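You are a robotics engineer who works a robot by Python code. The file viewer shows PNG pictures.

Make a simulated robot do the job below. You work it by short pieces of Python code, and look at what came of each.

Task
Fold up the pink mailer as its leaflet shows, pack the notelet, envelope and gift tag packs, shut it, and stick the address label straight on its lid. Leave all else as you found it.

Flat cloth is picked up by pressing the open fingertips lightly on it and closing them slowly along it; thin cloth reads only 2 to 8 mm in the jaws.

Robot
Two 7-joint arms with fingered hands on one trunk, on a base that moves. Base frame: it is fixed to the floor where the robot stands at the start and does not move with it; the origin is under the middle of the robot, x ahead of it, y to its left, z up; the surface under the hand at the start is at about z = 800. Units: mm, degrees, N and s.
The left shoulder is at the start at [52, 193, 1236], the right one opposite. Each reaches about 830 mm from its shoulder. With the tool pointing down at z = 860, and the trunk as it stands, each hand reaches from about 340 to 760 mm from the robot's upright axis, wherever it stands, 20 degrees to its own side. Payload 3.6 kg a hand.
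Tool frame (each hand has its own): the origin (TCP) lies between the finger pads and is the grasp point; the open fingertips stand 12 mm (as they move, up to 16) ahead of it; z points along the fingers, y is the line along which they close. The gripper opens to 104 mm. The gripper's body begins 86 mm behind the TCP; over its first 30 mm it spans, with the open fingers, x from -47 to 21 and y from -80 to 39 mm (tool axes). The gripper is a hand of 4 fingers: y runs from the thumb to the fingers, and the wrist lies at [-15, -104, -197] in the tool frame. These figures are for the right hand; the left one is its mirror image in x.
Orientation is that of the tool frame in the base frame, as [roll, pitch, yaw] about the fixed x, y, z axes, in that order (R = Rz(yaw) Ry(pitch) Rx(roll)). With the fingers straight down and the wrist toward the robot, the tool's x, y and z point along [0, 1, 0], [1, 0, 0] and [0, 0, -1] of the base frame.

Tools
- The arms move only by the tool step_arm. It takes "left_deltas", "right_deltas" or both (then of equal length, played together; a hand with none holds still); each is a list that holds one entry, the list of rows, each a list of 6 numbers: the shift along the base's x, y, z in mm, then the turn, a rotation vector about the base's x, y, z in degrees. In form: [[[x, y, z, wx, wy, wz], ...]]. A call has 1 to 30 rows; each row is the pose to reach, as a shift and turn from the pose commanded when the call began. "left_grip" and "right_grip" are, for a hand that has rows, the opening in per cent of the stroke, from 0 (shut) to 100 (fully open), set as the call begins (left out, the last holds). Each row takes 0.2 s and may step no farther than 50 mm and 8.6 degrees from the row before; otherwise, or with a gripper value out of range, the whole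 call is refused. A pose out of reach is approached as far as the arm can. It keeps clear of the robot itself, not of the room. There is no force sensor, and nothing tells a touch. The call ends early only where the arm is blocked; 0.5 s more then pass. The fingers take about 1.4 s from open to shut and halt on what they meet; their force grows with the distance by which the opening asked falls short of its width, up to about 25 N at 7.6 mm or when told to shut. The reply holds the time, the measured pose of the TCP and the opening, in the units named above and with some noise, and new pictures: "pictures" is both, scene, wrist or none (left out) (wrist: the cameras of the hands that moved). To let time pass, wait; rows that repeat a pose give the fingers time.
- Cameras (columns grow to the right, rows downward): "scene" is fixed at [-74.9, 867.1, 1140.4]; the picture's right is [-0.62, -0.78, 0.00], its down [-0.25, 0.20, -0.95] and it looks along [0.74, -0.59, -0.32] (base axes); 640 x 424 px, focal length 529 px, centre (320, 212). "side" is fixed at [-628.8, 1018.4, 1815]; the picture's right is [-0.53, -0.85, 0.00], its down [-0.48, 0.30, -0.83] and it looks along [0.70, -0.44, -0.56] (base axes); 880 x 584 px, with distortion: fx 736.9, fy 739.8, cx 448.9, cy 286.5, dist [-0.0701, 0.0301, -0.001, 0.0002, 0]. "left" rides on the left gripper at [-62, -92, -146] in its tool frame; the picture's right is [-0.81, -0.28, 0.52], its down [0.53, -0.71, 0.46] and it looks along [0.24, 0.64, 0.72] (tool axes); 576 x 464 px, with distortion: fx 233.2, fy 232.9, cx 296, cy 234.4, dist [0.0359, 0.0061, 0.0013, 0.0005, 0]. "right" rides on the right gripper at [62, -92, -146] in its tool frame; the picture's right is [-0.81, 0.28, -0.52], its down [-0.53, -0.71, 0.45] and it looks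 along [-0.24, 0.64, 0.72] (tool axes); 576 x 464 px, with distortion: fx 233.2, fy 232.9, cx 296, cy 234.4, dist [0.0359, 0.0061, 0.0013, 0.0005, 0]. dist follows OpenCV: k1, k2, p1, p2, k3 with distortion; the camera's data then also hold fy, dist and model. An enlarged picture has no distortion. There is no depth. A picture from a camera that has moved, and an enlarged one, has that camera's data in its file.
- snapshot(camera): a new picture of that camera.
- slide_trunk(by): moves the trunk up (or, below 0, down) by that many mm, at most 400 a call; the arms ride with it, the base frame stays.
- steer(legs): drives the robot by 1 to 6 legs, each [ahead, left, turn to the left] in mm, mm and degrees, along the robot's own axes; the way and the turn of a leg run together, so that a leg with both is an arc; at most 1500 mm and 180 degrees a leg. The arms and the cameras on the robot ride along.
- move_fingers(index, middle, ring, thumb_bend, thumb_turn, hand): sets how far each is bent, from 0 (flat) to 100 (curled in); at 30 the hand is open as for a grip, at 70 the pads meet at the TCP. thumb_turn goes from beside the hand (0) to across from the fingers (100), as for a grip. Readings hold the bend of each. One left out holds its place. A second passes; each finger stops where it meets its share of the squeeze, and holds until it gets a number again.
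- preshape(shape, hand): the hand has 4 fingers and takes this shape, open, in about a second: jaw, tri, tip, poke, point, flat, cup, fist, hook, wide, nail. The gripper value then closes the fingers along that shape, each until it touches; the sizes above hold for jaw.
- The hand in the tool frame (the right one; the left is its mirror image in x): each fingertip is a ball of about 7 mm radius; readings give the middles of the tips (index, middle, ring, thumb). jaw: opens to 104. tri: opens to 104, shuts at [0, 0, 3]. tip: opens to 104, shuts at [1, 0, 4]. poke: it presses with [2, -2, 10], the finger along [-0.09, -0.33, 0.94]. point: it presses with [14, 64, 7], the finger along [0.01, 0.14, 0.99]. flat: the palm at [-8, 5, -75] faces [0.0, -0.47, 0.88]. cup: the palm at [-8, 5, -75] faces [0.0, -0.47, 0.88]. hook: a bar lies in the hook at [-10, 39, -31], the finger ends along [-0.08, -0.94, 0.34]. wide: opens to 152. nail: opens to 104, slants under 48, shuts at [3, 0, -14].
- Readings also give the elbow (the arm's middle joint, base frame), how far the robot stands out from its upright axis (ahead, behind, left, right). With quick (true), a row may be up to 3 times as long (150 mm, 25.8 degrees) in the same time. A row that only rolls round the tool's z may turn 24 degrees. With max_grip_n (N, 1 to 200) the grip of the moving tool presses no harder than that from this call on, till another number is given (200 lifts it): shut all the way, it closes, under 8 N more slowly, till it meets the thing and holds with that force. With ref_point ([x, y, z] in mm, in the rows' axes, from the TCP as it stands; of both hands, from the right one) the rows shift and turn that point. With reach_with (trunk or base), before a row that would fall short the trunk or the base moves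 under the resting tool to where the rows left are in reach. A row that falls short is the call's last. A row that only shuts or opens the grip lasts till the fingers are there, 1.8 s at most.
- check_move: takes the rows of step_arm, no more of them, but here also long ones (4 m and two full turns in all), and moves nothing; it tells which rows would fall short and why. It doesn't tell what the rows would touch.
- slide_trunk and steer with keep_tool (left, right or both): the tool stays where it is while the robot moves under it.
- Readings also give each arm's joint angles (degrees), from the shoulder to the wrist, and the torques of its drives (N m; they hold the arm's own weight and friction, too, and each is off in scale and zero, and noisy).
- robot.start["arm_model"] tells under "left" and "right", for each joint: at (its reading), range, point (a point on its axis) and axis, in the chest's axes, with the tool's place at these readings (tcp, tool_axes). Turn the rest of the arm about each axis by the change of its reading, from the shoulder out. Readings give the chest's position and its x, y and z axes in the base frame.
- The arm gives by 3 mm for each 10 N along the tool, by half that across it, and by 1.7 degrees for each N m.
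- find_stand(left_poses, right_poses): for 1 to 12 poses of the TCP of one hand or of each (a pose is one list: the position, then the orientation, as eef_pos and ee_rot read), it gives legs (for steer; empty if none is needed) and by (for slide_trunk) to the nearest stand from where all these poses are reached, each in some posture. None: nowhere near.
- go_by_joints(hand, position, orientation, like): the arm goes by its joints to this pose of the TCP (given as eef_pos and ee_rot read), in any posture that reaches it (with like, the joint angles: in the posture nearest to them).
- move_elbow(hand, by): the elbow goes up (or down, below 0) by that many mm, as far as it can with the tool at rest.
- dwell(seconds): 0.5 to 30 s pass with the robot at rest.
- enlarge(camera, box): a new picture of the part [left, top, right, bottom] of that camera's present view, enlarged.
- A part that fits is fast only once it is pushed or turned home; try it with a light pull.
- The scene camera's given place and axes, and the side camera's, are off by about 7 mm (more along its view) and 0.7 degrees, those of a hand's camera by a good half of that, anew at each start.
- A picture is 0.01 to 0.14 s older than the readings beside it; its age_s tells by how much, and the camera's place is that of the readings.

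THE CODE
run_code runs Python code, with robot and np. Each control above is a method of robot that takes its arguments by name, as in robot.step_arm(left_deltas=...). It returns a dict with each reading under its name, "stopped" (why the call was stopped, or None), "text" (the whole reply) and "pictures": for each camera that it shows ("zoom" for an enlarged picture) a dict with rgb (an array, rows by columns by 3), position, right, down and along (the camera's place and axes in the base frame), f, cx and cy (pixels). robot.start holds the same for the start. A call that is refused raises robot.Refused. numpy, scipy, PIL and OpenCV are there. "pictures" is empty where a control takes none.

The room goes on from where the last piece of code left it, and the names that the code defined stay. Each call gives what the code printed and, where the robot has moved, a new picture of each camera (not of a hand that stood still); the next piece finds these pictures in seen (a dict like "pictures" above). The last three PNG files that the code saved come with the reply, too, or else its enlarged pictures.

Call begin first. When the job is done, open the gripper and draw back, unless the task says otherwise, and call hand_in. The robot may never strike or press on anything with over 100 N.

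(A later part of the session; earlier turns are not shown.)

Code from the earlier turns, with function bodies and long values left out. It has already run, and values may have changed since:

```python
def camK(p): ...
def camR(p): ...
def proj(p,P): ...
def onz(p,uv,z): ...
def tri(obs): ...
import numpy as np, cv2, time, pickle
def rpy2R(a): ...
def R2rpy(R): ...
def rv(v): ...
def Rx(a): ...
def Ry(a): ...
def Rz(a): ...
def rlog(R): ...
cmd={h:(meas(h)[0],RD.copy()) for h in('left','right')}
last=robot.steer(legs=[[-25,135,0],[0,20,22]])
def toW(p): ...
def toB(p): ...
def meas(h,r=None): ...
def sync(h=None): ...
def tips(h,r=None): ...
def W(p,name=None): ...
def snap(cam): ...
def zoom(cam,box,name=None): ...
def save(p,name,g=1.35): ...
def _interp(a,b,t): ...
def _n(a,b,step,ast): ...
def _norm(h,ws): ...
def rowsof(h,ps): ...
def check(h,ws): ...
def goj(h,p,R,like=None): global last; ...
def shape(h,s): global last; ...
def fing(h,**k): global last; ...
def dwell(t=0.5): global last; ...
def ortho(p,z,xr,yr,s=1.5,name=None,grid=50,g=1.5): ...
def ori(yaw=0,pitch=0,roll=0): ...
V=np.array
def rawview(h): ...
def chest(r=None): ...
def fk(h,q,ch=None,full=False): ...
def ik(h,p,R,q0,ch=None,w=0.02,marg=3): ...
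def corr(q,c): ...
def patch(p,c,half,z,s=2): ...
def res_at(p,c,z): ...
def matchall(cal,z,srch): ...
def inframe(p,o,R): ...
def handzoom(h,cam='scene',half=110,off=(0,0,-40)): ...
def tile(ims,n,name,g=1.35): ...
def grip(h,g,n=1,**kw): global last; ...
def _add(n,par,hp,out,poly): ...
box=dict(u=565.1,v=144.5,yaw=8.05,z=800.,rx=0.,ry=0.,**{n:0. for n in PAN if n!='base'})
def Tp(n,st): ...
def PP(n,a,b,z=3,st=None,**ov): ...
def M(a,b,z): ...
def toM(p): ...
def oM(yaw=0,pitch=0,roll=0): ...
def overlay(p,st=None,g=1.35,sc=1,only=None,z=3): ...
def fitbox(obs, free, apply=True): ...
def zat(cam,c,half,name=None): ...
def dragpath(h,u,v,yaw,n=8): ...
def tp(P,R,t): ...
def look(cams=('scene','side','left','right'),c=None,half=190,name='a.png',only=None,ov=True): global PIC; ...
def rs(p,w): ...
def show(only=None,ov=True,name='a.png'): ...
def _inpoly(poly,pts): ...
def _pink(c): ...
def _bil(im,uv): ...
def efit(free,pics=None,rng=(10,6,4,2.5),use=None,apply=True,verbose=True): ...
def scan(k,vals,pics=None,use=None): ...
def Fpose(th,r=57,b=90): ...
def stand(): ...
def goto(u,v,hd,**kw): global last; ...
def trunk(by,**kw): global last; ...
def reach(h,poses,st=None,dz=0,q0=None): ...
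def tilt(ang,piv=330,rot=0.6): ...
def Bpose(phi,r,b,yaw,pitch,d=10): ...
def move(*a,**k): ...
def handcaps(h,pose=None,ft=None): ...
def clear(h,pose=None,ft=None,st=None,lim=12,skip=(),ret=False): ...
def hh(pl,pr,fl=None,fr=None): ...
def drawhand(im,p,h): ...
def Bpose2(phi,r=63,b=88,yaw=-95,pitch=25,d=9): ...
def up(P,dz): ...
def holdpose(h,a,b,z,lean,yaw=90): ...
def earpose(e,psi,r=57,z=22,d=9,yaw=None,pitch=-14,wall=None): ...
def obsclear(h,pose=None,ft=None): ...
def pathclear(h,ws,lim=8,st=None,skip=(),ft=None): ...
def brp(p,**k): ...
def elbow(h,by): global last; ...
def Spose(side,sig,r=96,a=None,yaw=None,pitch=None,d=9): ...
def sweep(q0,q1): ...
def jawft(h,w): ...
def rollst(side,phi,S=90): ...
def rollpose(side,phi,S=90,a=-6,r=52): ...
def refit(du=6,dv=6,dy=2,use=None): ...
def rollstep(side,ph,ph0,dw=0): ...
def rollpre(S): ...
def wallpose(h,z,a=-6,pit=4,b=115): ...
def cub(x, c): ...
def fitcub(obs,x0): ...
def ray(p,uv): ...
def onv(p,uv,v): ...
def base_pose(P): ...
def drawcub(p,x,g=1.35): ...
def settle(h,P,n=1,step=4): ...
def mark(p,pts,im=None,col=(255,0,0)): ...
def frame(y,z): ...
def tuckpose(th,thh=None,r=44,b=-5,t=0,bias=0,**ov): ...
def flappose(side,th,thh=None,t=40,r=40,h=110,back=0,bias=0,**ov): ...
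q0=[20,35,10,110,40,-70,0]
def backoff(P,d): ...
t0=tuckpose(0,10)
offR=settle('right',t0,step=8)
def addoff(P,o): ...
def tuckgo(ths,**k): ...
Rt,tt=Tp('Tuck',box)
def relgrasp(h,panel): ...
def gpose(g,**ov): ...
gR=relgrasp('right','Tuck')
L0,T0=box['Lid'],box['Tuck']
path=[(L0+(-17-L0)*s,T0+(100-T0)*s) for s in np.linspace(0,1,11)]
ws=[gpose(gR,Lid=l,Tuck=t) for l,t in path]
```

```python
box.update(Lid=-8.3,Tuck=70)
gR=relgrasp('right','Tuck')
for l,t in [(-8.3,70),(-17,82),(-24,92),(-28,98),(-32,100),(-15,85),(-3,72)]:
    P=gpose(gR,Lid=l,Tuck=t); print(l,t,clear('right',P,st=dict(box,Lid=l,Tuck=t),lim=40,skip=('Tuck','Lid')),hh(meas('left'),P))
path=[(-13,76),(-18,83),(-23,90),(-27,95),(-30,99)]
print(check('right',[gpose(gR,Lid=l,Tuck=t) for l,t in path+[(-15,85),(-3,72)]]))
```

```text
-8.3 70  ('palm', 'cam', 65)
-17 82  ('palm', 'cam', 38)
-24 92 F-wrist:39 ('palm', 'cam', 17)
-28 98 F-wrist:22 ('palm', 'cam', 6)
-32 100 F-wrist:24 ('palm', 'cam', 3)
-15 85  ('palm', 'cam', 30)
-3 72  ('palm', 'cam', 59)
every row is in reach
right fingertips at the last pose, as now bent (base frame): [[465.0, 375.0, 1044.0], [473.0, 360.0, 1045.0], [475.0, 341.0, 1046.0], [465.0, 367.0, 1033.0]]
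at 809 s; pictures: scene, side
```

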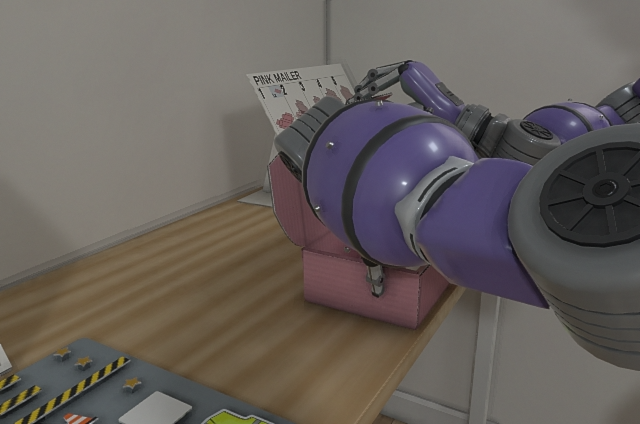

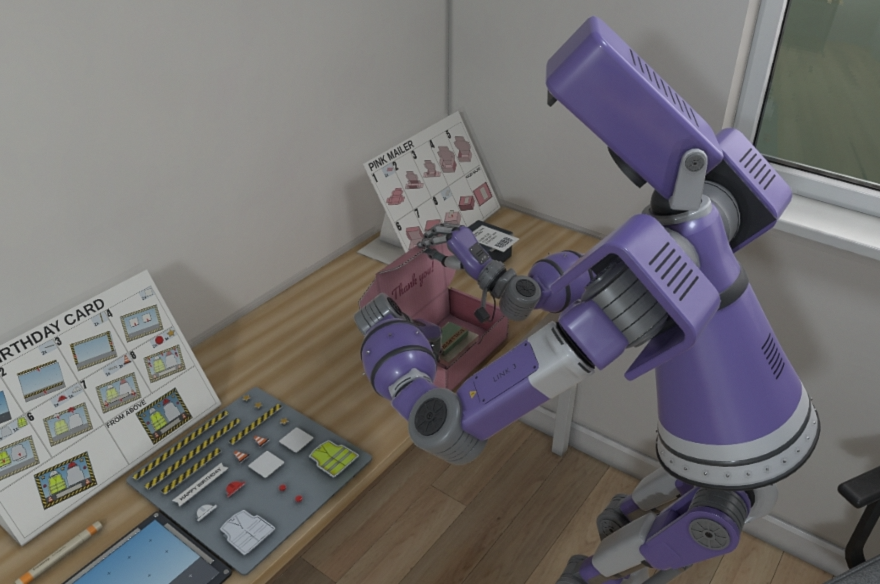

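```python
move(right=[gpose(gR,Lid=l,Tuck=t) for l,t in [(-13,76),(-18,83),(-22,89),(-24,93)]],step=8,ast=4,hold=3)
box.update(Lid=-24,Tuck=92)
look(c=M(40,0,140),half=220,ov=False); efit(['u','v','yaw','Lid','Tuck'],rng=(6,4,2.5)); show(name='b.png')
move(right=[gpose(gR,Lid=l,Tuck=t) for l,t in [(-16,83),(-8,74),(-1,66)]],step=10,ast=4,hold=1)
grip('right',30,2)
box.update(Lid=-2,Tuck=64)
look(c=M(40,0,140),half=220,ov=False); efit(['u','v','yaw','Lid','Tuck'],rng=(6,4,2.5)); show()
```

```text
right at [ 621.   162.6 1029.6] err [ 0.  -1.5  2.9] [-0.3  0.2  0.4] w 0.0 J [ 60  23 -74  91 -82 -70 110]
{'u': 522.1, 'v': 167.0, 'yaw': 0.2, 'Lid': -23.8, 'Tuck': 89.7} {'F': '26/26', 'B': '2/2', 'Lid': '1/3', 'FL': '5/7', 'BL': '5/5', 'SL': '41/49', 'TL': '4/4', 'WL': '15/27', 'Tuck': '45/52', 'IL': '2/2', 'TR': '1/1', 'IR': '16/16', 'base': '2/2', 'WR': '11/16'}
right at [ 565.   163.2 1045. ] err [ 0.2 -0.2  1.5] [ 0.   0.3 -0.1] w 0.0 J [ 55  27 -74 107 -77 -73  97]
right grip 30 w 31.2 [58.0, 58.0, 58.0, 58.0, 100.0] [[5.9, 23.3, 4.5], [-11.2, 21.7, 4.5], [-27.5, 23.0, 1.0], [0.2, -23.8, 2.8]]
{'u': 522.7, 'v': 168.0, 'yaw': 0.9, 'Lid': -4.8, 'Tuck': 60.4} {'F': '25/26', 'B': '2/2', 'FL': '5/8', 'BL': '5/6', 'SL': '44/48', 'TL': '3/3', 'WL': '22/33', 'base': '9/9', 'Lid': '2/4', 'IL': '2/2', 'IR': '20/21', 'WR': '40/42', 'SR': '1/1', 'Tuck': '20/20'}
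at 815 s; pictures: scene, right, side, b.png, a.png
```

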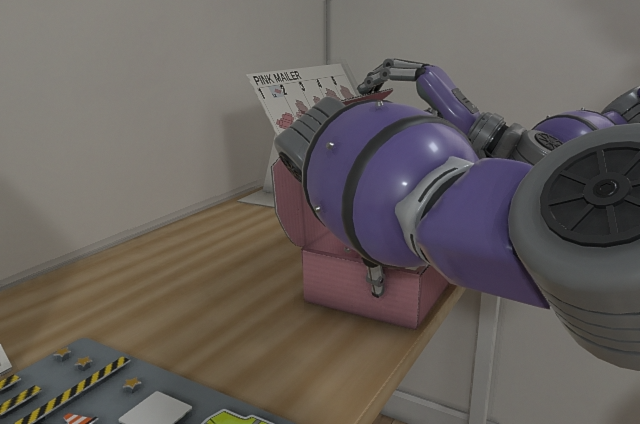

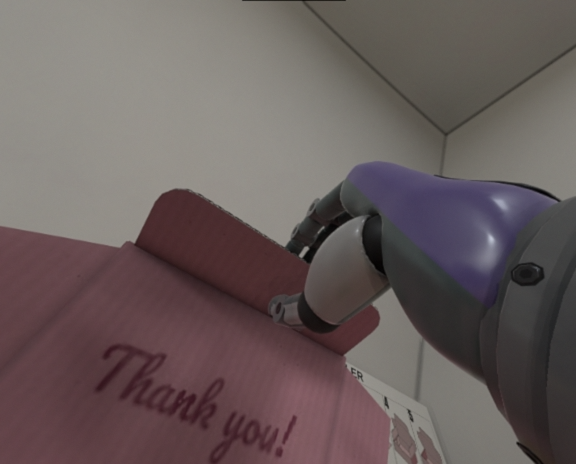

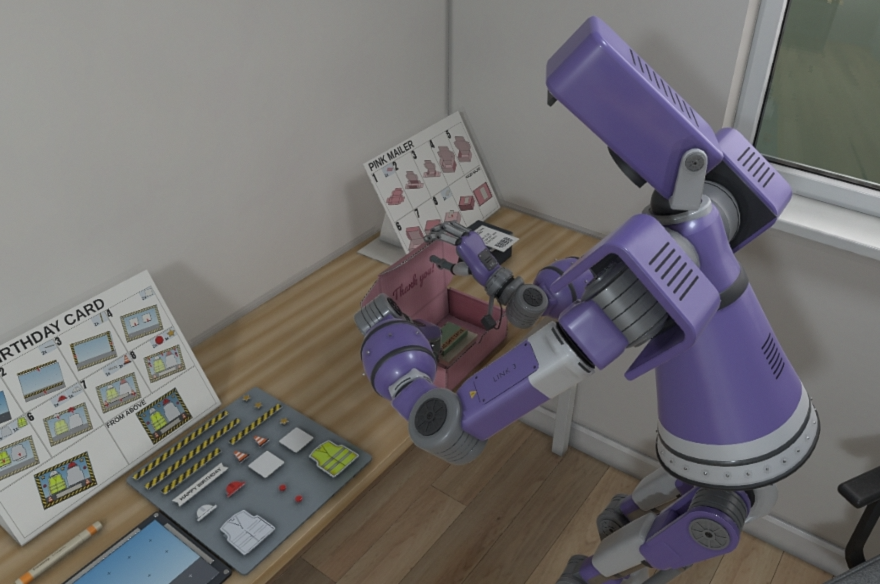

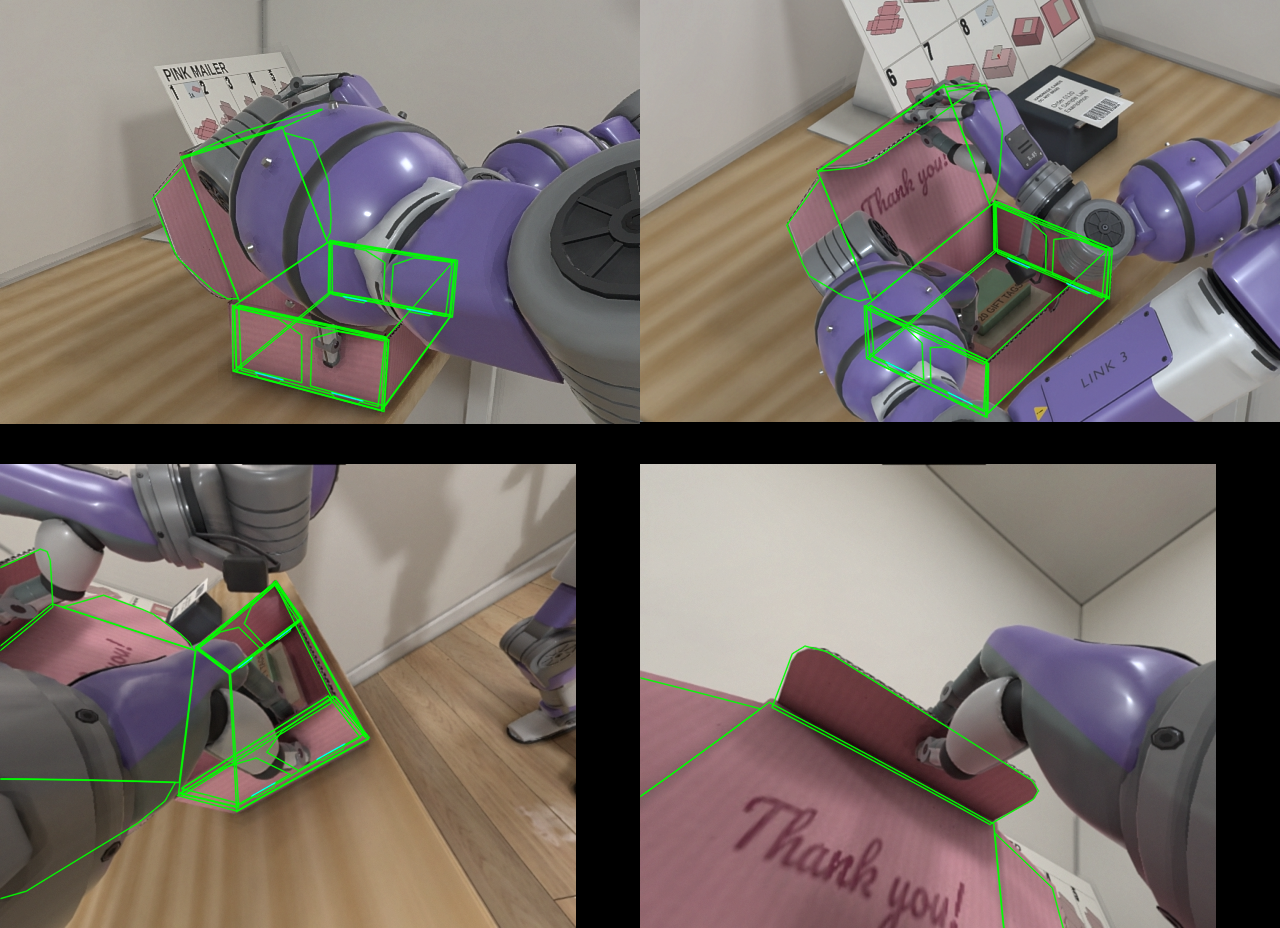

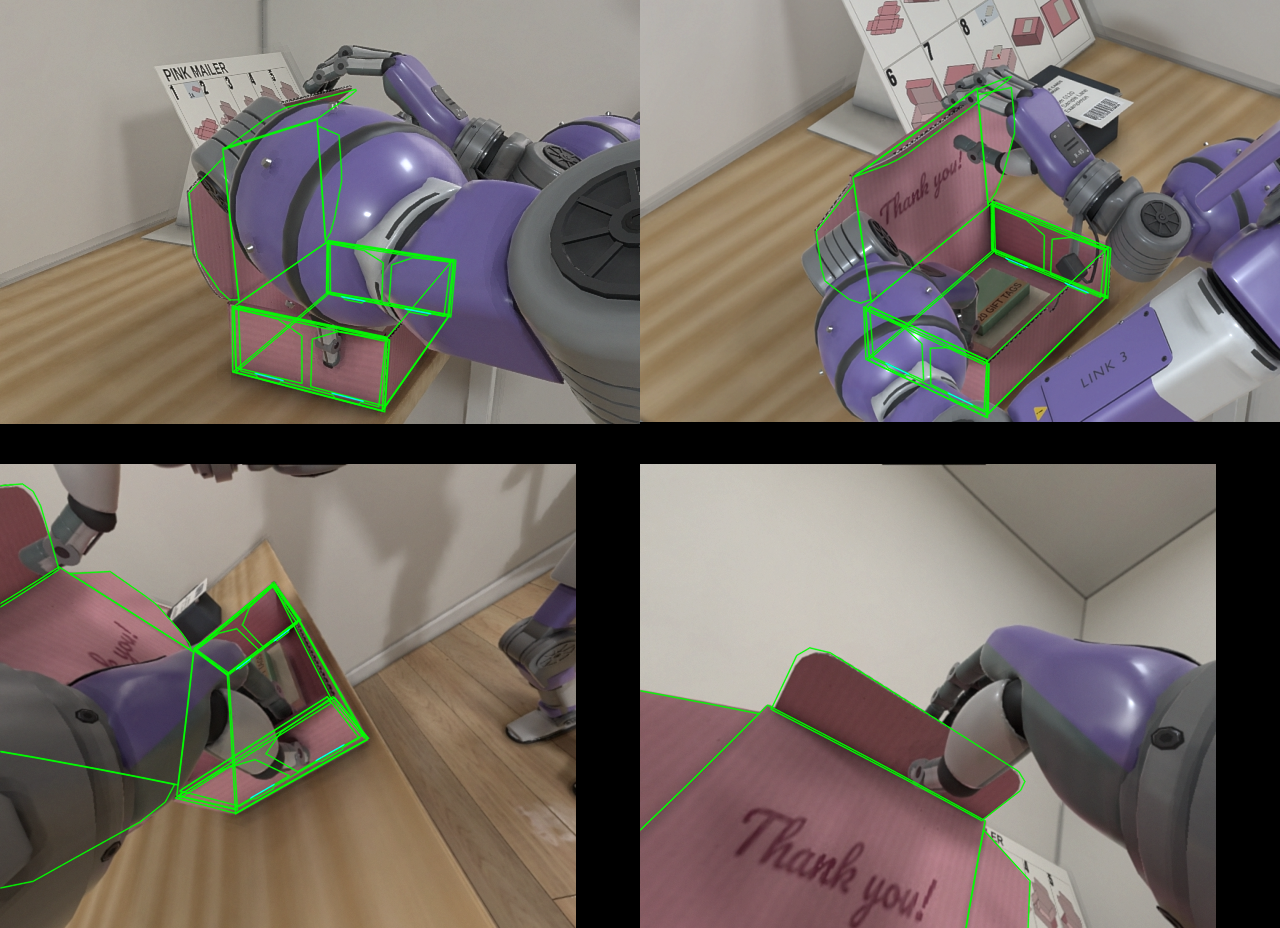

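```python
box.update(u=522.1,v=167.2,yaw=0.3)
def fp(side,th,lag=-15,back=0,**ov): return flappose(side,th,th+lag,t=55,r=37,h=108,back=back,**ov)
p,R=cmd['right']
w1=backoff((p,R),50); w2=(w1[0]+V([-20,-120,20]),ori(10,50)); w3=backoff(fp('R',0),60); w3=(w3[0]+V([-30,0,10]),w3[1])
ws=[w1,w2,w3,backoff(fp('R',0),55)]
print(pathclear('right',ws,15)); print(clear('right',fp('R',0),jawft('right',31),lim=12))
print(check('right',ws+[fp('R',th) for th in (0,30,60,80,96)]))
for th in (60,96): print(th,clear('right',fp('R',th),jawft('right',1),st=dict(box,WR=th),lim=15),hh(meas('left'),fp('R',th)))
print(hh(fp('L',96),fp('R',62)))
for L in (25,50,58): print(L,clear('left',fp('L',93,Lid=L),jawft('left',1),st=dict(box,WL=93,WR=93,Lid=L),lim=18,skip=('WL',)))
reach('left',[fp('L',th) for th in (0,50,93)]+[fp('L',93,Lid=L) for L in (25,40,50)],q0=q0)
```

```text
('Tuck-m3:-1 Tuck-i3:0 Tuck-r3:1 Tuck-i2:14 Tuck-m2:14', {'disp': 164, 'label': 175})
WR-i3:12
right hand would fall short: row 2 (row 2: joint 4 at its end (1 is at the shoulder); short by 11.0 mm and 3.0 degrees; another posture of the arm reaches the last pose; with reach_with the robot looks for a place from which the rows are in reach)
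right fingertips at the last pose, as now bent (base frame): [[524.0, 262.0, 986.0], [511.0, 255.0, 978.0], [497.0, 246.0, 972.0], [494.0, 299.0, 985.0]]
60 WR-i3:-3 WR-t3:-2 WR-m3:1 WR-t2:5 WR-r3:6 WR-i2:6 WR-m2:13 WR-r2:14 ('palm', 't3', 185)
96 WR-i3:-3 WR-t3:-2 WR-m3:1 WR-t2:5 WR-r3:6 WR-i2:6 Tuck-t1:12 WR-m2:13 WR-r2:14 ('palm', 't2', 153)
('wrist', 'cam', 43)
25 Tuck-t1:13
50 TL-r3:9 SL-r3:11 IL-r3:12 Tuck-t1:13 TL-r2:13 SL-r2:14 FL-r3:15 IL-r2:17 FL-r2:18
58 TL-r3:-6 SL-r3:-5 IL-r3:-2 FL-r3:-1 SL-r2:-1 TL-r2:0 FL-r2:3 IL-r2:6 SL-r1:9 TL-m3:10 TL-r1:10 FL-r1:12 SL-m3:12 TL-m2:12 IL-m3:12 F-r2:13 F-t1:13 F-r1:13 Tuck-t1:13 SL-m2:13 F-t2:15 FL-m3:16 IL-r1:16 IL-m2:16 FL-m2:17
left tcp [610.9 313.  981.7] err 0.0 [ 61  14  -2  81  51 -90  10] elbow [ 293.7  454.5 1021.8] wrist [ 557.7  461.2 1140.6]
left tcp [581.1 299.3 984.8] err 0.0 [ 44   0  -7 115  -1 -94  55] elbow [226.2 375.7 960.5] wrist [ 439.8  341.8 1152.9]
left tcp [571.9 272.3 985.8] err 0.0 [  48  -12  -24  104  -44 -109   92] elbow [238.7 301.9 978.6] wrist [ 444.2  196.  1152.8]
left tcp [518.7 272.  957. ] err 0.0 [ 26   3 -40 117 -58 -88 124] elbow [126.7 374.4 927.4] wrist [ 325.1  195.1 1038.4]
left tcp [499.4 271.8 933.3] err 0.0 [ 21   9 -47 110 -72 -81 149] elbow [ 99.4 408.6 925.9] wrist [291.3 194.7 961.6]
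left tcp [490.2 271.7 915. ] err 0.0 [ 21  11 -51 101 -83 -81 167] elbow [ 98.  418.5 926.9] wrist [280.4 194.6 906.7]
at 815 s; pictures: scene, side
```

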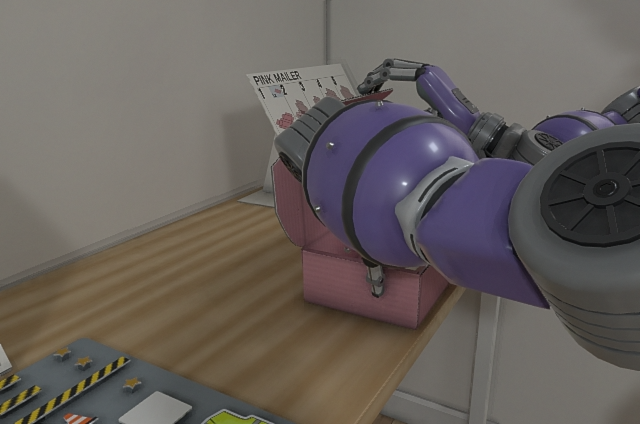

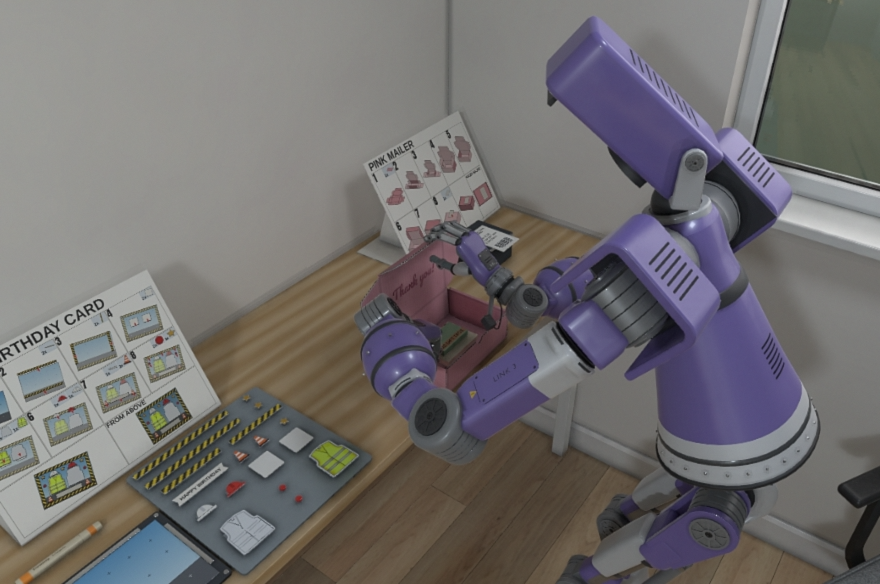

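```python
e=Tp('Tuck',box)[0][:,0]
w1=(p+e*45+V([0,0,2]),R); w2=(V([545,10,1060.]),ori(10,45)); w3=backoff(fp('R',0),75)
ws=[w1,w2,w3,backoff(fp('R',0),50)]
print(pathclear('right',ws,15))
print(check('right',ws+[fp('R',th) for th in (0,30,60,80,96)]))
```

```text
('Tuck-m3:4 Tuck-i3:5 Tuck-r3:5 Tuck-i2:15', {'disp': 163, 'label': 174})
every row is in reach
right fingertips at the last pose, as now bent (base frame): [[524.0, 262.0, 986.0], [511.0, 255.0, 978.0], [497.0, 246.0, 972.0], [494.0, 299.0, 985.0]]
at 815 s; pictures: scene, side
```

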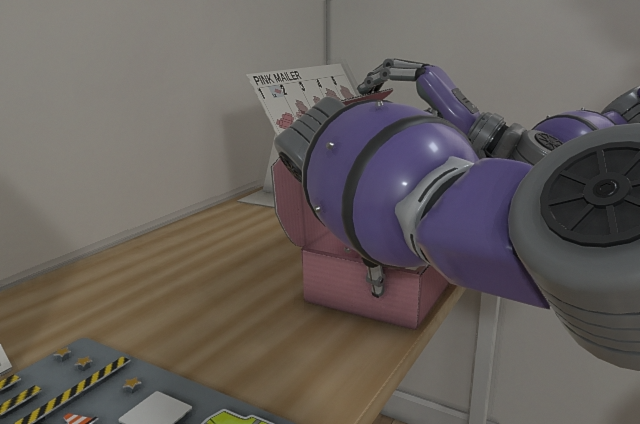

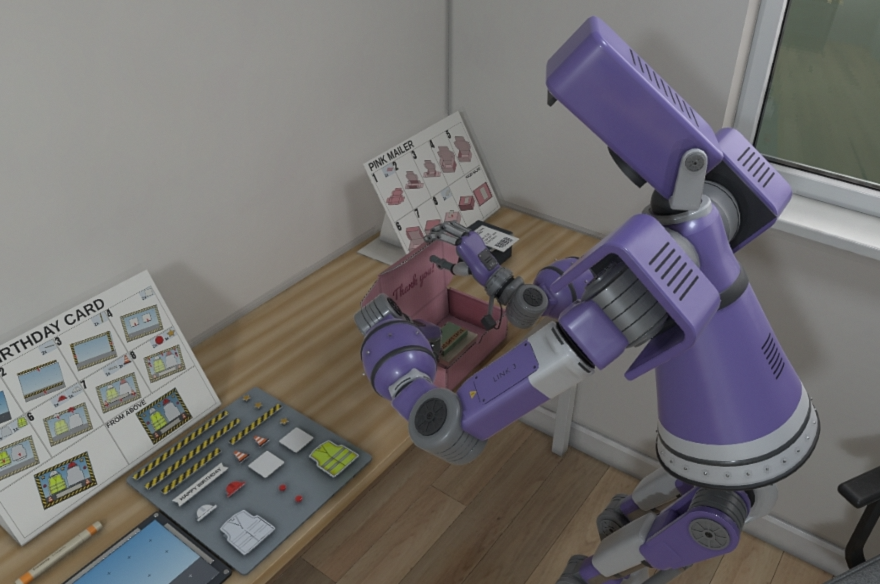

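```python
move(right=ws[:1],step=12,rg=42)
move(right=ws[1:],step=25)
look(c=M(40,0,140),half=220,ov=False); efit(['u','v','yaw','Lid','Tuck'],rng=(6,4,2.5)); efit(['WR','WL'],rng=(4,2.5),verbose=True); show()
print(toW(last['right_elbow']))
```

```text
right at [ 528.5  162.1 1071.3] err [ 0.4 -1.2 -0.3] [ 0.   0.2 -0.1] w 42.8 J [ 54  29 -75 117 -76 -76  89]
right at [ 622.8   -4.8 1023.5] err [-1.3 -0.3  1.2] [-0.1 -0.1  0.1] w 42.8 J [ 92  50 -70  73 107 -57  10]
{'u': 522.4, 'v': 167.6, 'yaw': 0.7, 'Lid': -5.8, 'Tuck': 60.2} {'F': '56/57', 'B': '1/2', 'FL': '4/7', 'BL': '5/6', 'SL': '43/48', 'TL': '5/5', 'WL': '17/25', 'base': '9/9', 'Lid': '2/2', 'IL': '14/15', 'SR': '10/14', 'TR': '3/3', 'IR': '20/21', 'WR': '35/48', 'Tuck': '34/39', 'BR': '1/1'}
{'WR': 0.2, 'WL': 0.7} {'F': '56/56', 'B': '2/2', 'FL': '4/7', 'BL': '5/6', 'SL': '42/47', 'TL': '5/5', 'WL': '15/22', 'base': '9/9', 'Lid': '2/2', 'IL': '14/15', 'SR': '7/13', 'TR': '2/2', 'IR': '21/21', 'WR': '36/47', 'Tuck': '31/38', 'BR': '1/1'}
[ 290.9 -230.1 1178.2]
at 821 s; pictures: scene, right, side, a.png
```

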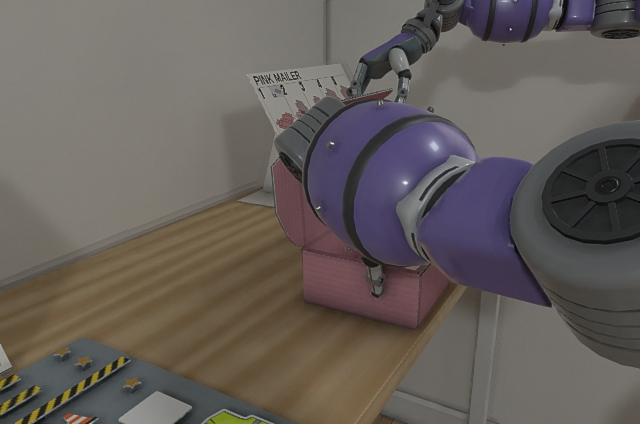

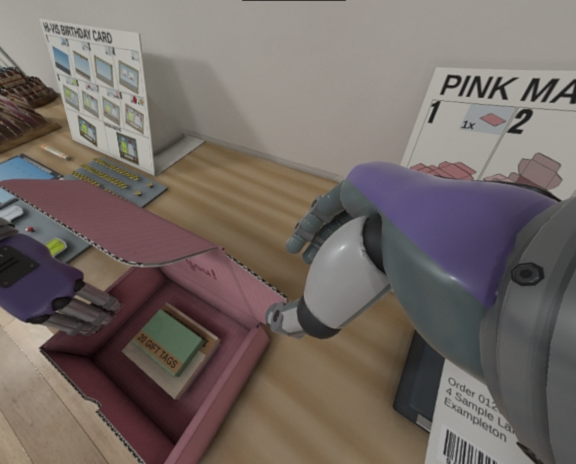

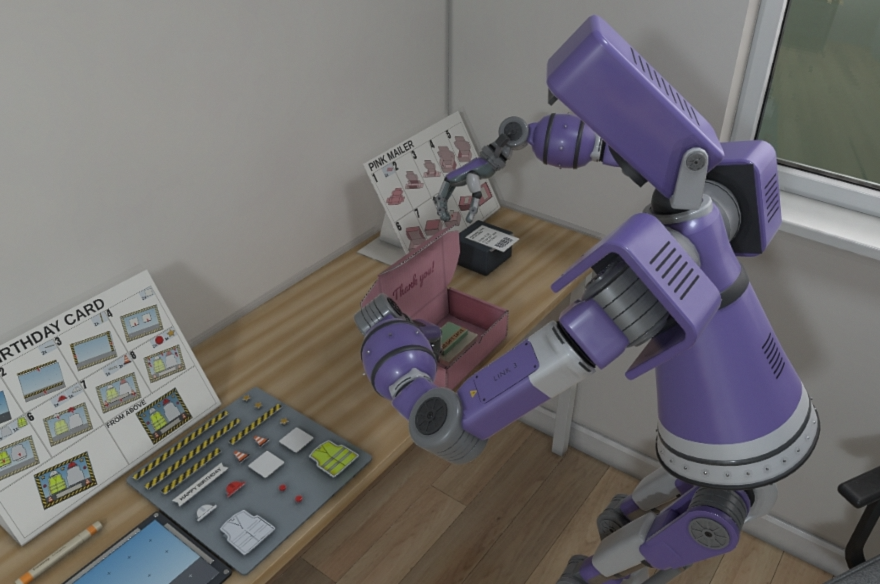

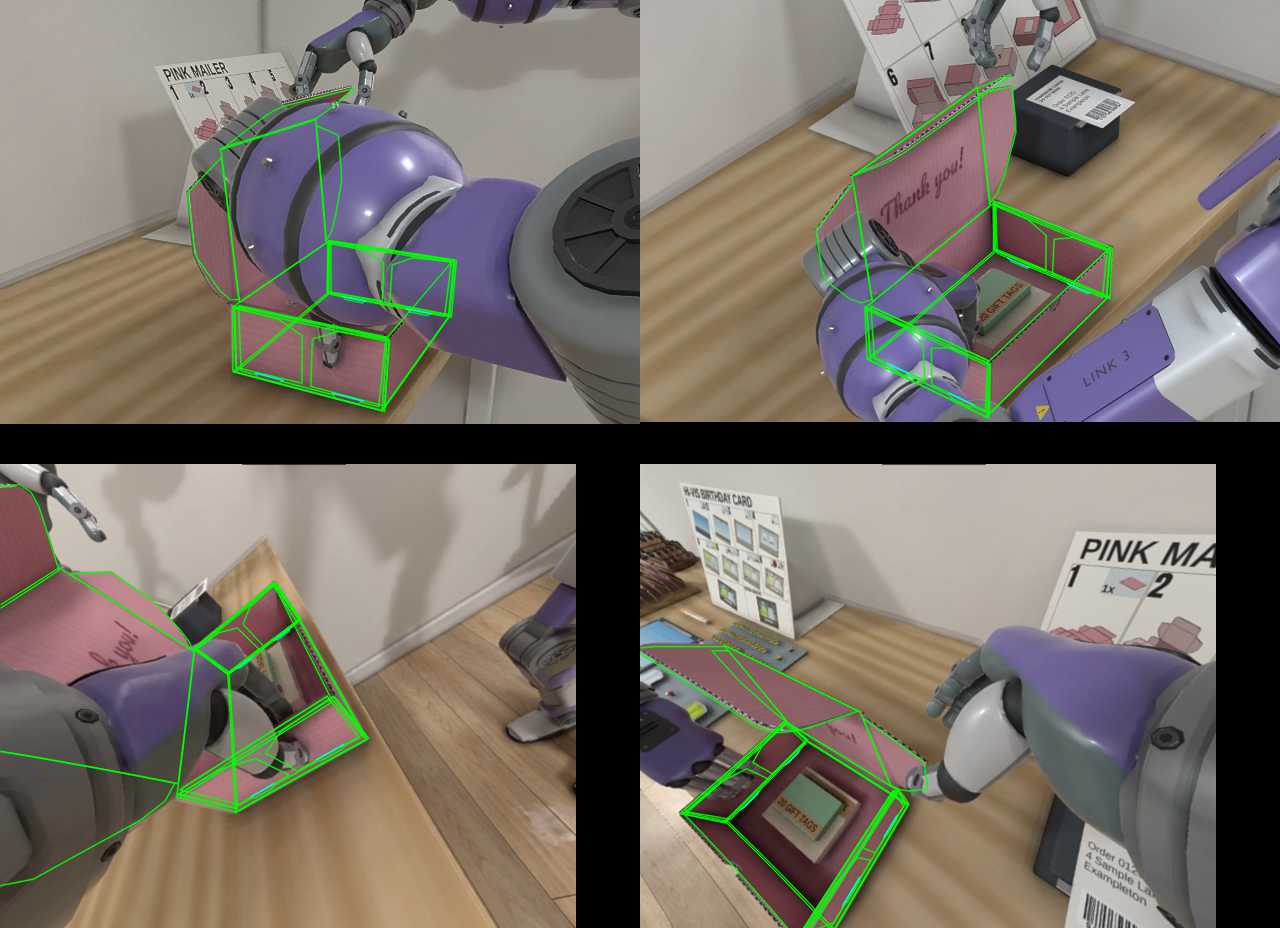

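```python
elbow('right',-110); print(toW(last['right_elbow']),last['right_joint angles'])
f0=fp('R',0)
move(right=[backoff(f0,20)],step=12)
offR=settle('right',f0,step=8)
grip('right',0,3,max_grip_n=18)
gR=relgrasp('right','WR'); offR=cmd['right'][0]-meas('right')[0]; print(offR)
print(check('right',[gpose(gR,WR=t) for t in (20,45,70,97)]))
move(right=[addoff(gpose(gR,WR=t),offR) for t in (9,18,27,36,45)],step=8,ast=5,hold=1)
box['WR']=43
look(c=M(40,0,140),half=220,ov=False); efit(['u','v','yaw','Lid','WR'],rng=(6,4,2.5)); show()
```

```text
right elbow [ 305.7 -147.4 1071.4] [ 69  28 -12  73  67 -87   9] None
[ 305.7 -147.4 1071.4] [69.0, 27.8, -11.5, 72.7, 66.7, -87.3, 8.8]
right at [ 620.9   11.7 1000.4] err [ 0.3 -1.4  2.4] [-0.  -0.3  0.2] w 42.8 J [ 67  26 -13  73  66 -86   9]
settled right [-0.   0.  -0.9] offset [-0.3  1.1 -1.4]
right grip 0 w 0.0 [70.0, 71.0, 72.0, 69.0, 100.0] [[1.4, 4.5, 3.8], [-10.8, 3.2, 3.4], [-26.9, -1.2, 0.6], [-0.1, -7.5, 1.7]]
[-0.6  1.3 -0.4]
every row is in reach
right fingertips at the last pose, as now bent (base frame): [[513.0, 277.0, 984.0], [503.0, 273.0, 978.0], [487.0, 268.0, 974.0], [504.0, 287.0, 985.0]]
right at [586.6  33.4 986.1] err [-0.8 -2.2  2.1] [ 0.  -0.4 -0.2] w 0.0 J [ 48  22 -14 112  22 -88  64]
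{'u': 521.3, 'v': 166.4, 'yaw': 0.2, 'Lid': -4.5, 'WR': 38.9} {'F': '34/34', 'BL': '5/5', 'SL': '38/46', 'WL': '15/17', 'base': '13/20', 'B': '0/1', 'Lid': '2/2', 'FL': '5/5', 'TL': '3/4', 'BR': '0/1', 'SR': '3/4', 'IR': '9/14', 'WR': '30/43', 'Tuck': '10/13', 'IL': '10/10', 'TR': '1/1'}
at 830 s; pictures: scene, right, side, a.png
```

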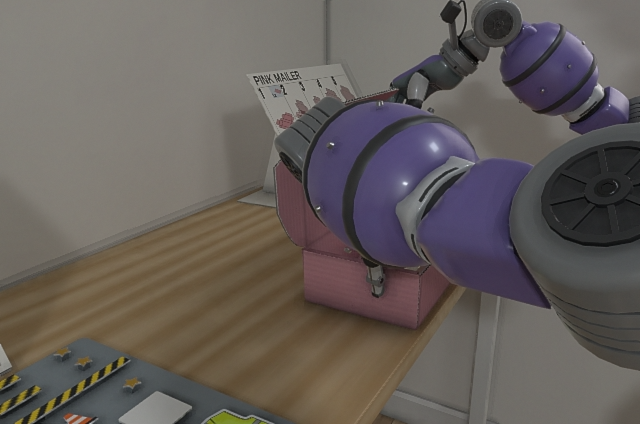

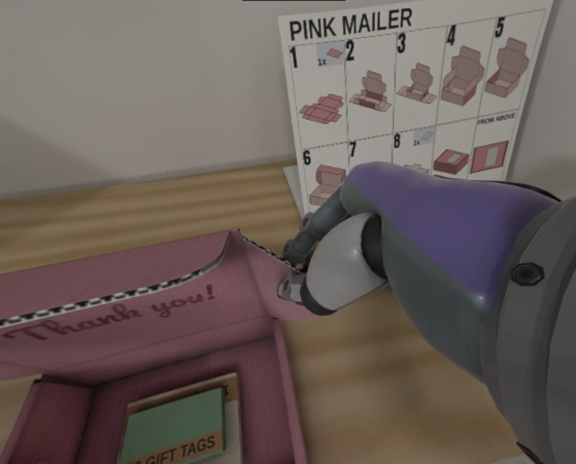

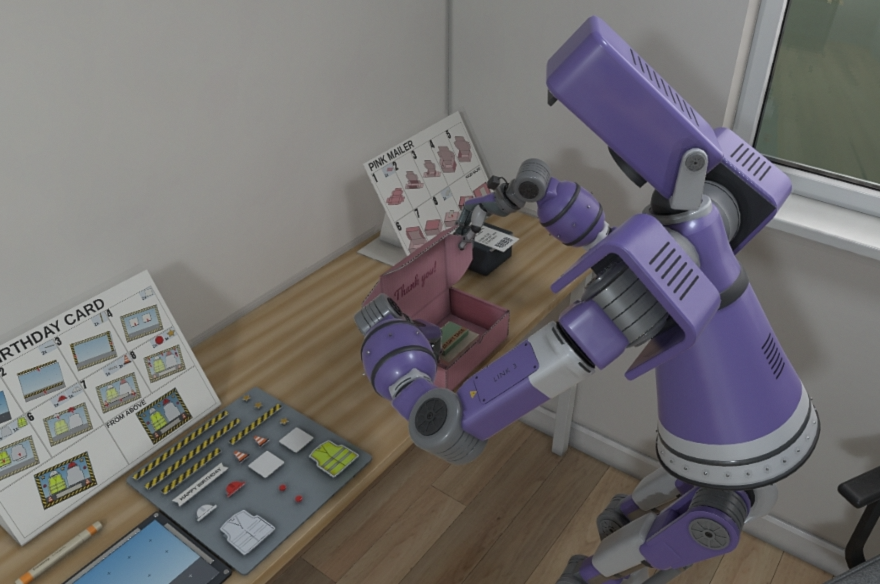

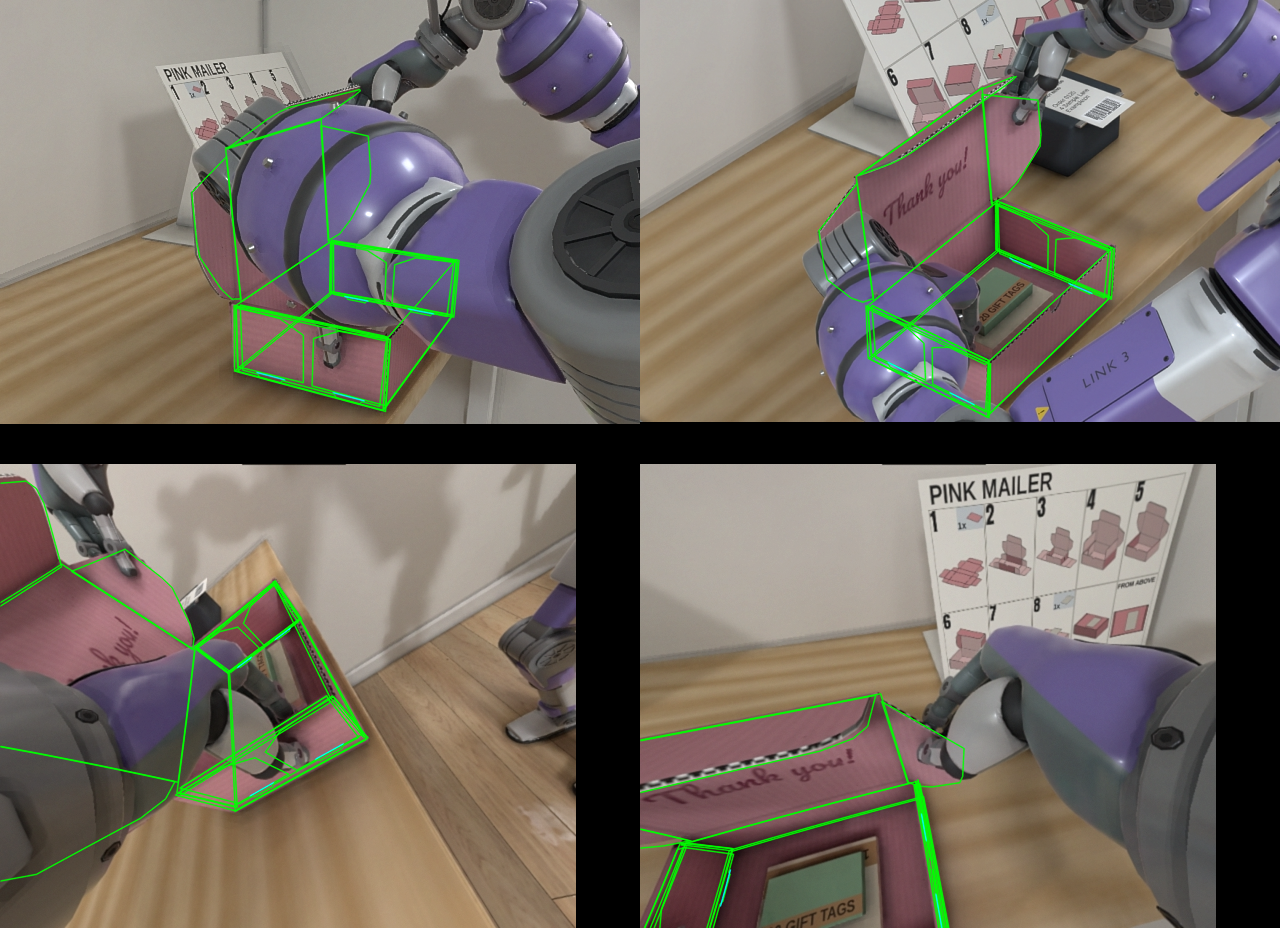

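```python
box.update(u=522,v=167,yaw=0.3,Lid=-5)
gR=relgrasp('right','WR'); offR=np.clip(cmd['right'][0]-meas('right')[0],-1,1)
ws=[addoff(gpose(gR,WR=t),offR) for t in (48,57,66,75,84,90,96)]
print(check('right',ws),hh(meas('left'),ws[-1]))
move(right=ws,step=8,ast=5,hold=2)
box['WR']=94
look(c=M(40,0,140),half=220,ov=False); efit(['u','v','yaw','Lid','WR'],rng=(6,4,2.5)); show()
print(toW(last['right_elbow']))
```

```text
every row is in reach
right fingertips at the last pose, as now bent (base frame): [[517.0, 281.0, 987.0], [501.0, 276.0, 978.0], [484.0, 270.0, 972.0], [504.0, 290.0, 984.0]] ('palm', 't2', 161)
right at [576.2  68.4 986.7] err [ 0.9 -0.5  0.4] [-0.  -0.3 -0.2] w 0.0 J [  52   -7  -26  101  -41 -115   99]
{'u': 521.2, 'v': 168.6, 'yaw': 0.2, 'Lid': -6.4, 'WR': 97.2} {'F': '34/45', 'B': '1/1', 'Tuck': '20/22', 'FL': '4/8', 'BL': '5/5', 'SL': '40/45', 'TL': '3/3', 'WL': '18/22', 'base': '1/6', 'Lid': '0/2', 'SR': '7/9', 'IR': '22/25', 'WR': '23/32', 'IL': '1/1', 'TR': '2/2'}
[261.4  45.7 988.2]
at 833 s; pictures: scene, right, side, a.png
```

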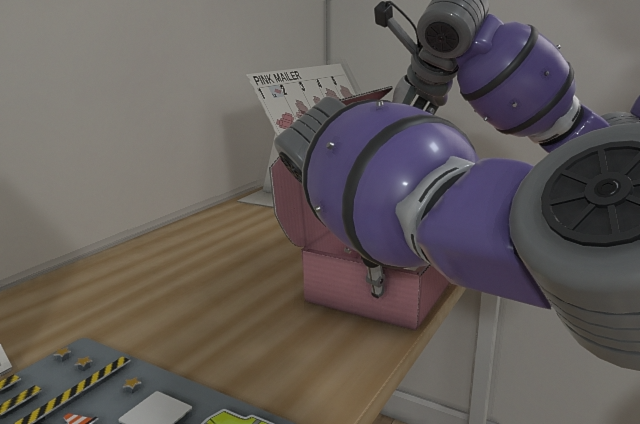

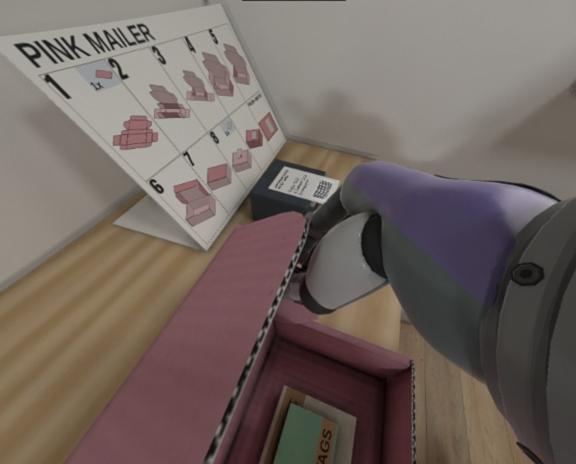

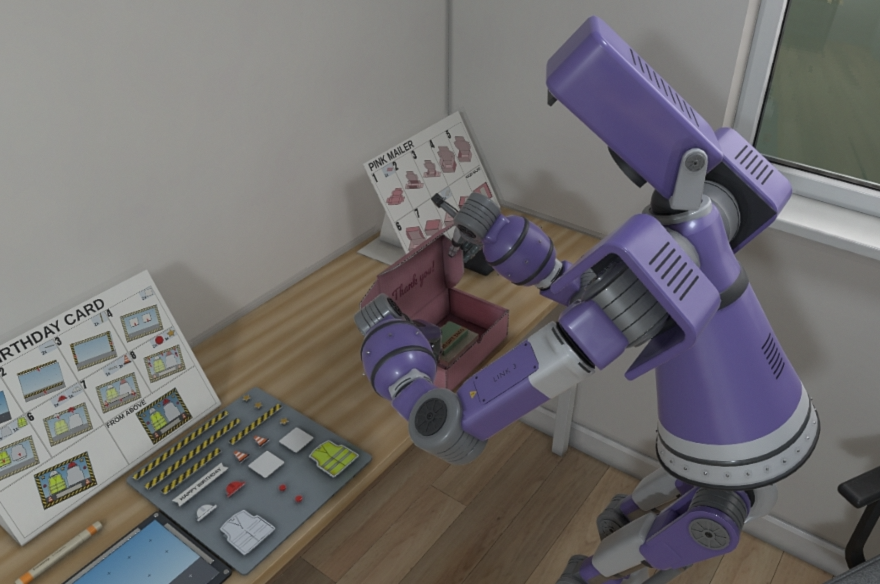

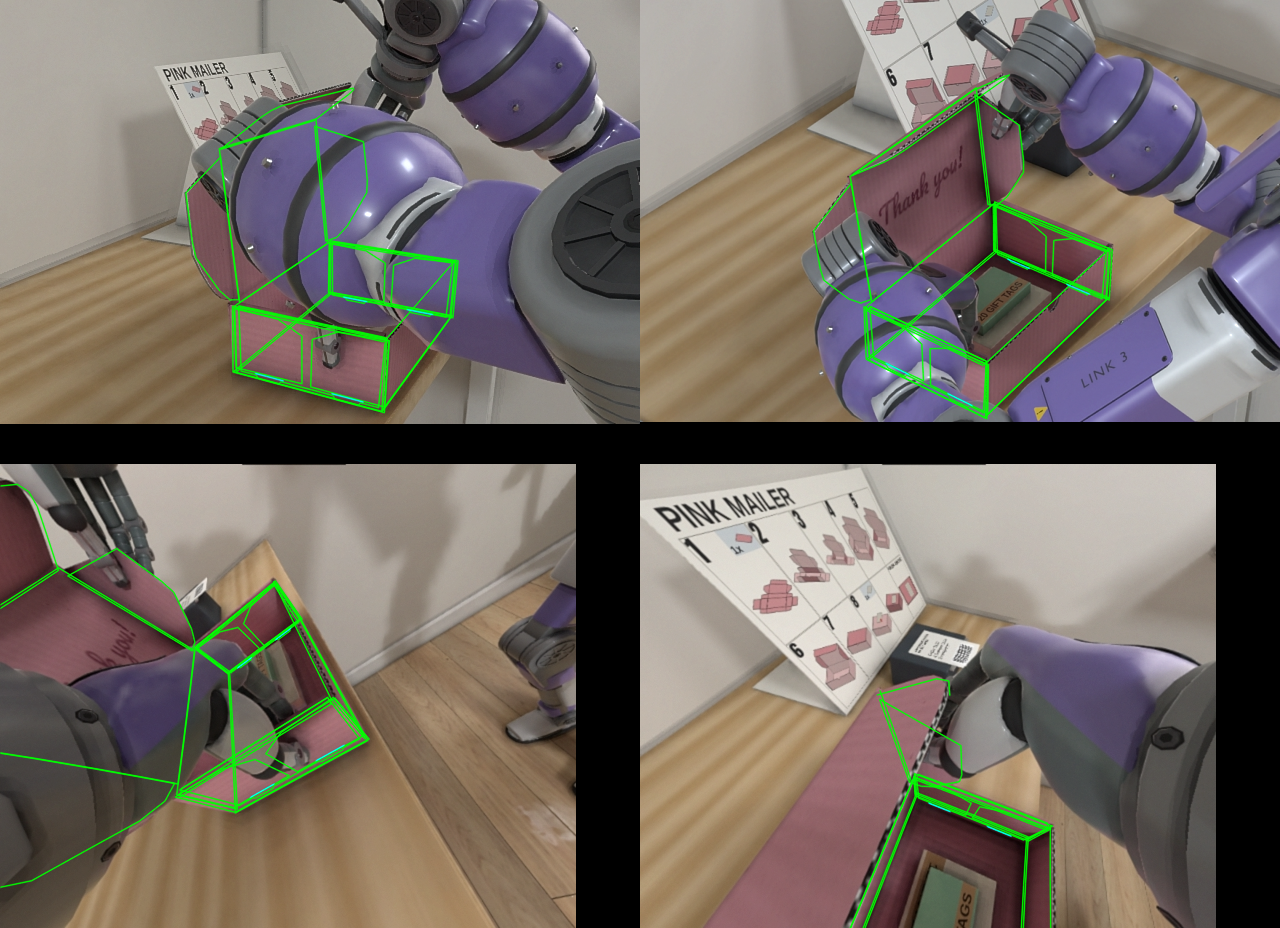

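```python
box.update(u=522,v=167,yaw=0.3,Lid=-5)
move(right=[addoff(gpose(gR,WR=t),offR) for t in (86,76,66,57)],step=8,ast=6)
box['WR']=58
def fl_(th,lag=-18,back=0,**ov): return flappose('L',th,th+lag,t=45,r=39,h=106,back=back,**ov)
p,R=cmd['left']
move(left=[(p+V([0,0,1.5]),R)],lg=40,hold=3)
f0=fl_(0)
wl=[wallpose('left',115,a=-30),(M(-10,215,170),oM(-60,12)),backoff(f0,85),backoff(f0,50)]
print(pathclear('left',wl,12))
print(check('left',wl+[fl_(th) for th in (0,40,70,102)]))
print([hh(fl_(th),meas('right')) for th in (80,102)], clear('left',fl_(100),jawft('left',1),st=dict(box,WL=97),lim=15,skip=('WL',)))
```

```text
right at [580.2  42.5 986.7] err [ 0.3 -1.2  0.8] [-0.2 -0.   0.2] w 0.0 J [ 47  13 -18 116  -1 -99  76]
left at [492.4 282.6 848.4] err [ 1.  -0.1 -0.1] [0.1 0.  0.2] w 35.5 J [ 58  36 -45  88  84 -72 -60]
('', {'disp': 371, 'label': 384})
every row is in reach
left fingertips at the last pose, as now bent (base frame): [[426.0, 490.0, 985.0], [414.0, 486.0, 974.0], [400.0, 481.0, 967.0], [437.0, 436.0, 982.0]]
[('cam', 'cam', 98), ('cam', 'cam', 47)]
at 836 s; pictures: scene, right, left, side
```

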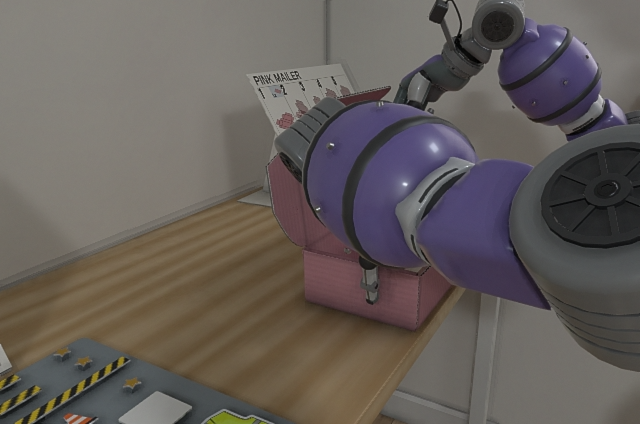

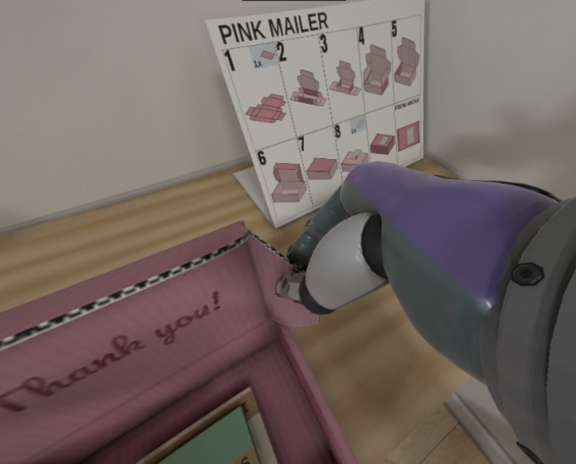

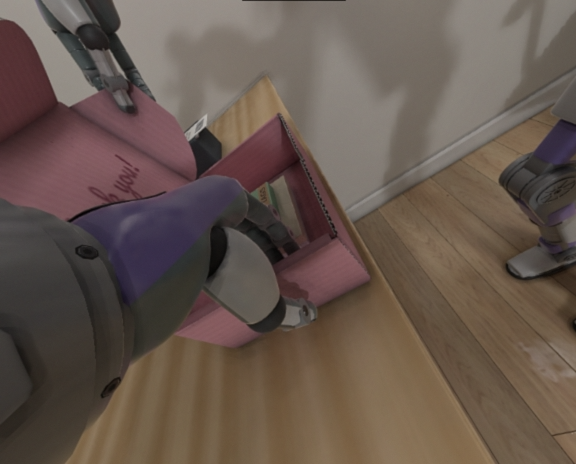

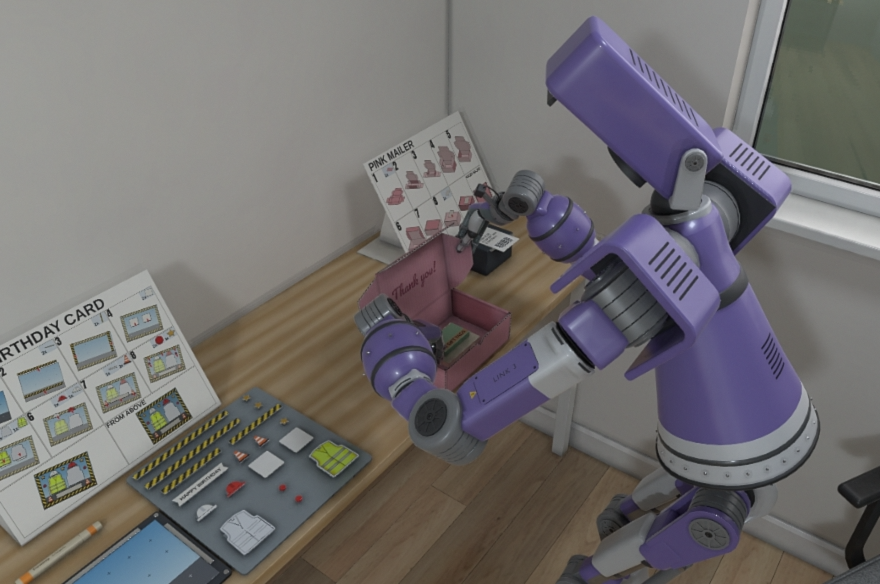

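```python
move(left=wl[:3],step=25,lg=42)
look(c=M(40,0,140),half=220,ov=False); efit(['u','v','yaw','Lid','WR'],rng=(6,4,2.5)); efit(['u','v','yaw','Lid','WR','WL','Tuck'],rng=(4,2.5)); show()
print(toW(last['left_elbow']))
```

```text
left at [ 637.4  374.5 1038.4] err [1.7 2.  1.5] [-0.2  0.4 -0.3] w 42.6 J [ 79  36 -32  59  93 -77   5]
{'u': 517.9, 'v': 169.3, 'yaw': -0.9, 'Lid': -9.0, 'WR': 60.7} {'F': '52/53', 'Lid': '1/4', 'Tuck': '34/41', 'FL': '3/3', 'BL': '3/5', 'SL': '18/27', 'WL': '40/56', 'SR': '11/12', 'TR': '3/5', 'IR': '35/35', 'WR': '36/48', 'base': '20/28', 'TL': '1/1', 'BR': '2/2'}
{'u': 517.8, 'v': 169.4, 'yaw': -1.0, 'Lid': -9.1, 'WR': 60.3, 'WL': 1.7, 'Tuck': 60.3} {'F': '49/53', 'Lid': '2/3', 'Tuck': '34/45', 'FL': '3/3', 'BL': '5/5', 'SL': '21/29', 'WL': '45/58', 'SR': '11/12', 'TR': '2/5', 'IR': '33/33', 'WR': '35/48', 'base': '21/29', 'TL': '1/1', 'BR': '1/1'}
[ 314.7  549.5 1114.9]
at 840 s; pictures: scene, left, side, a.png
```

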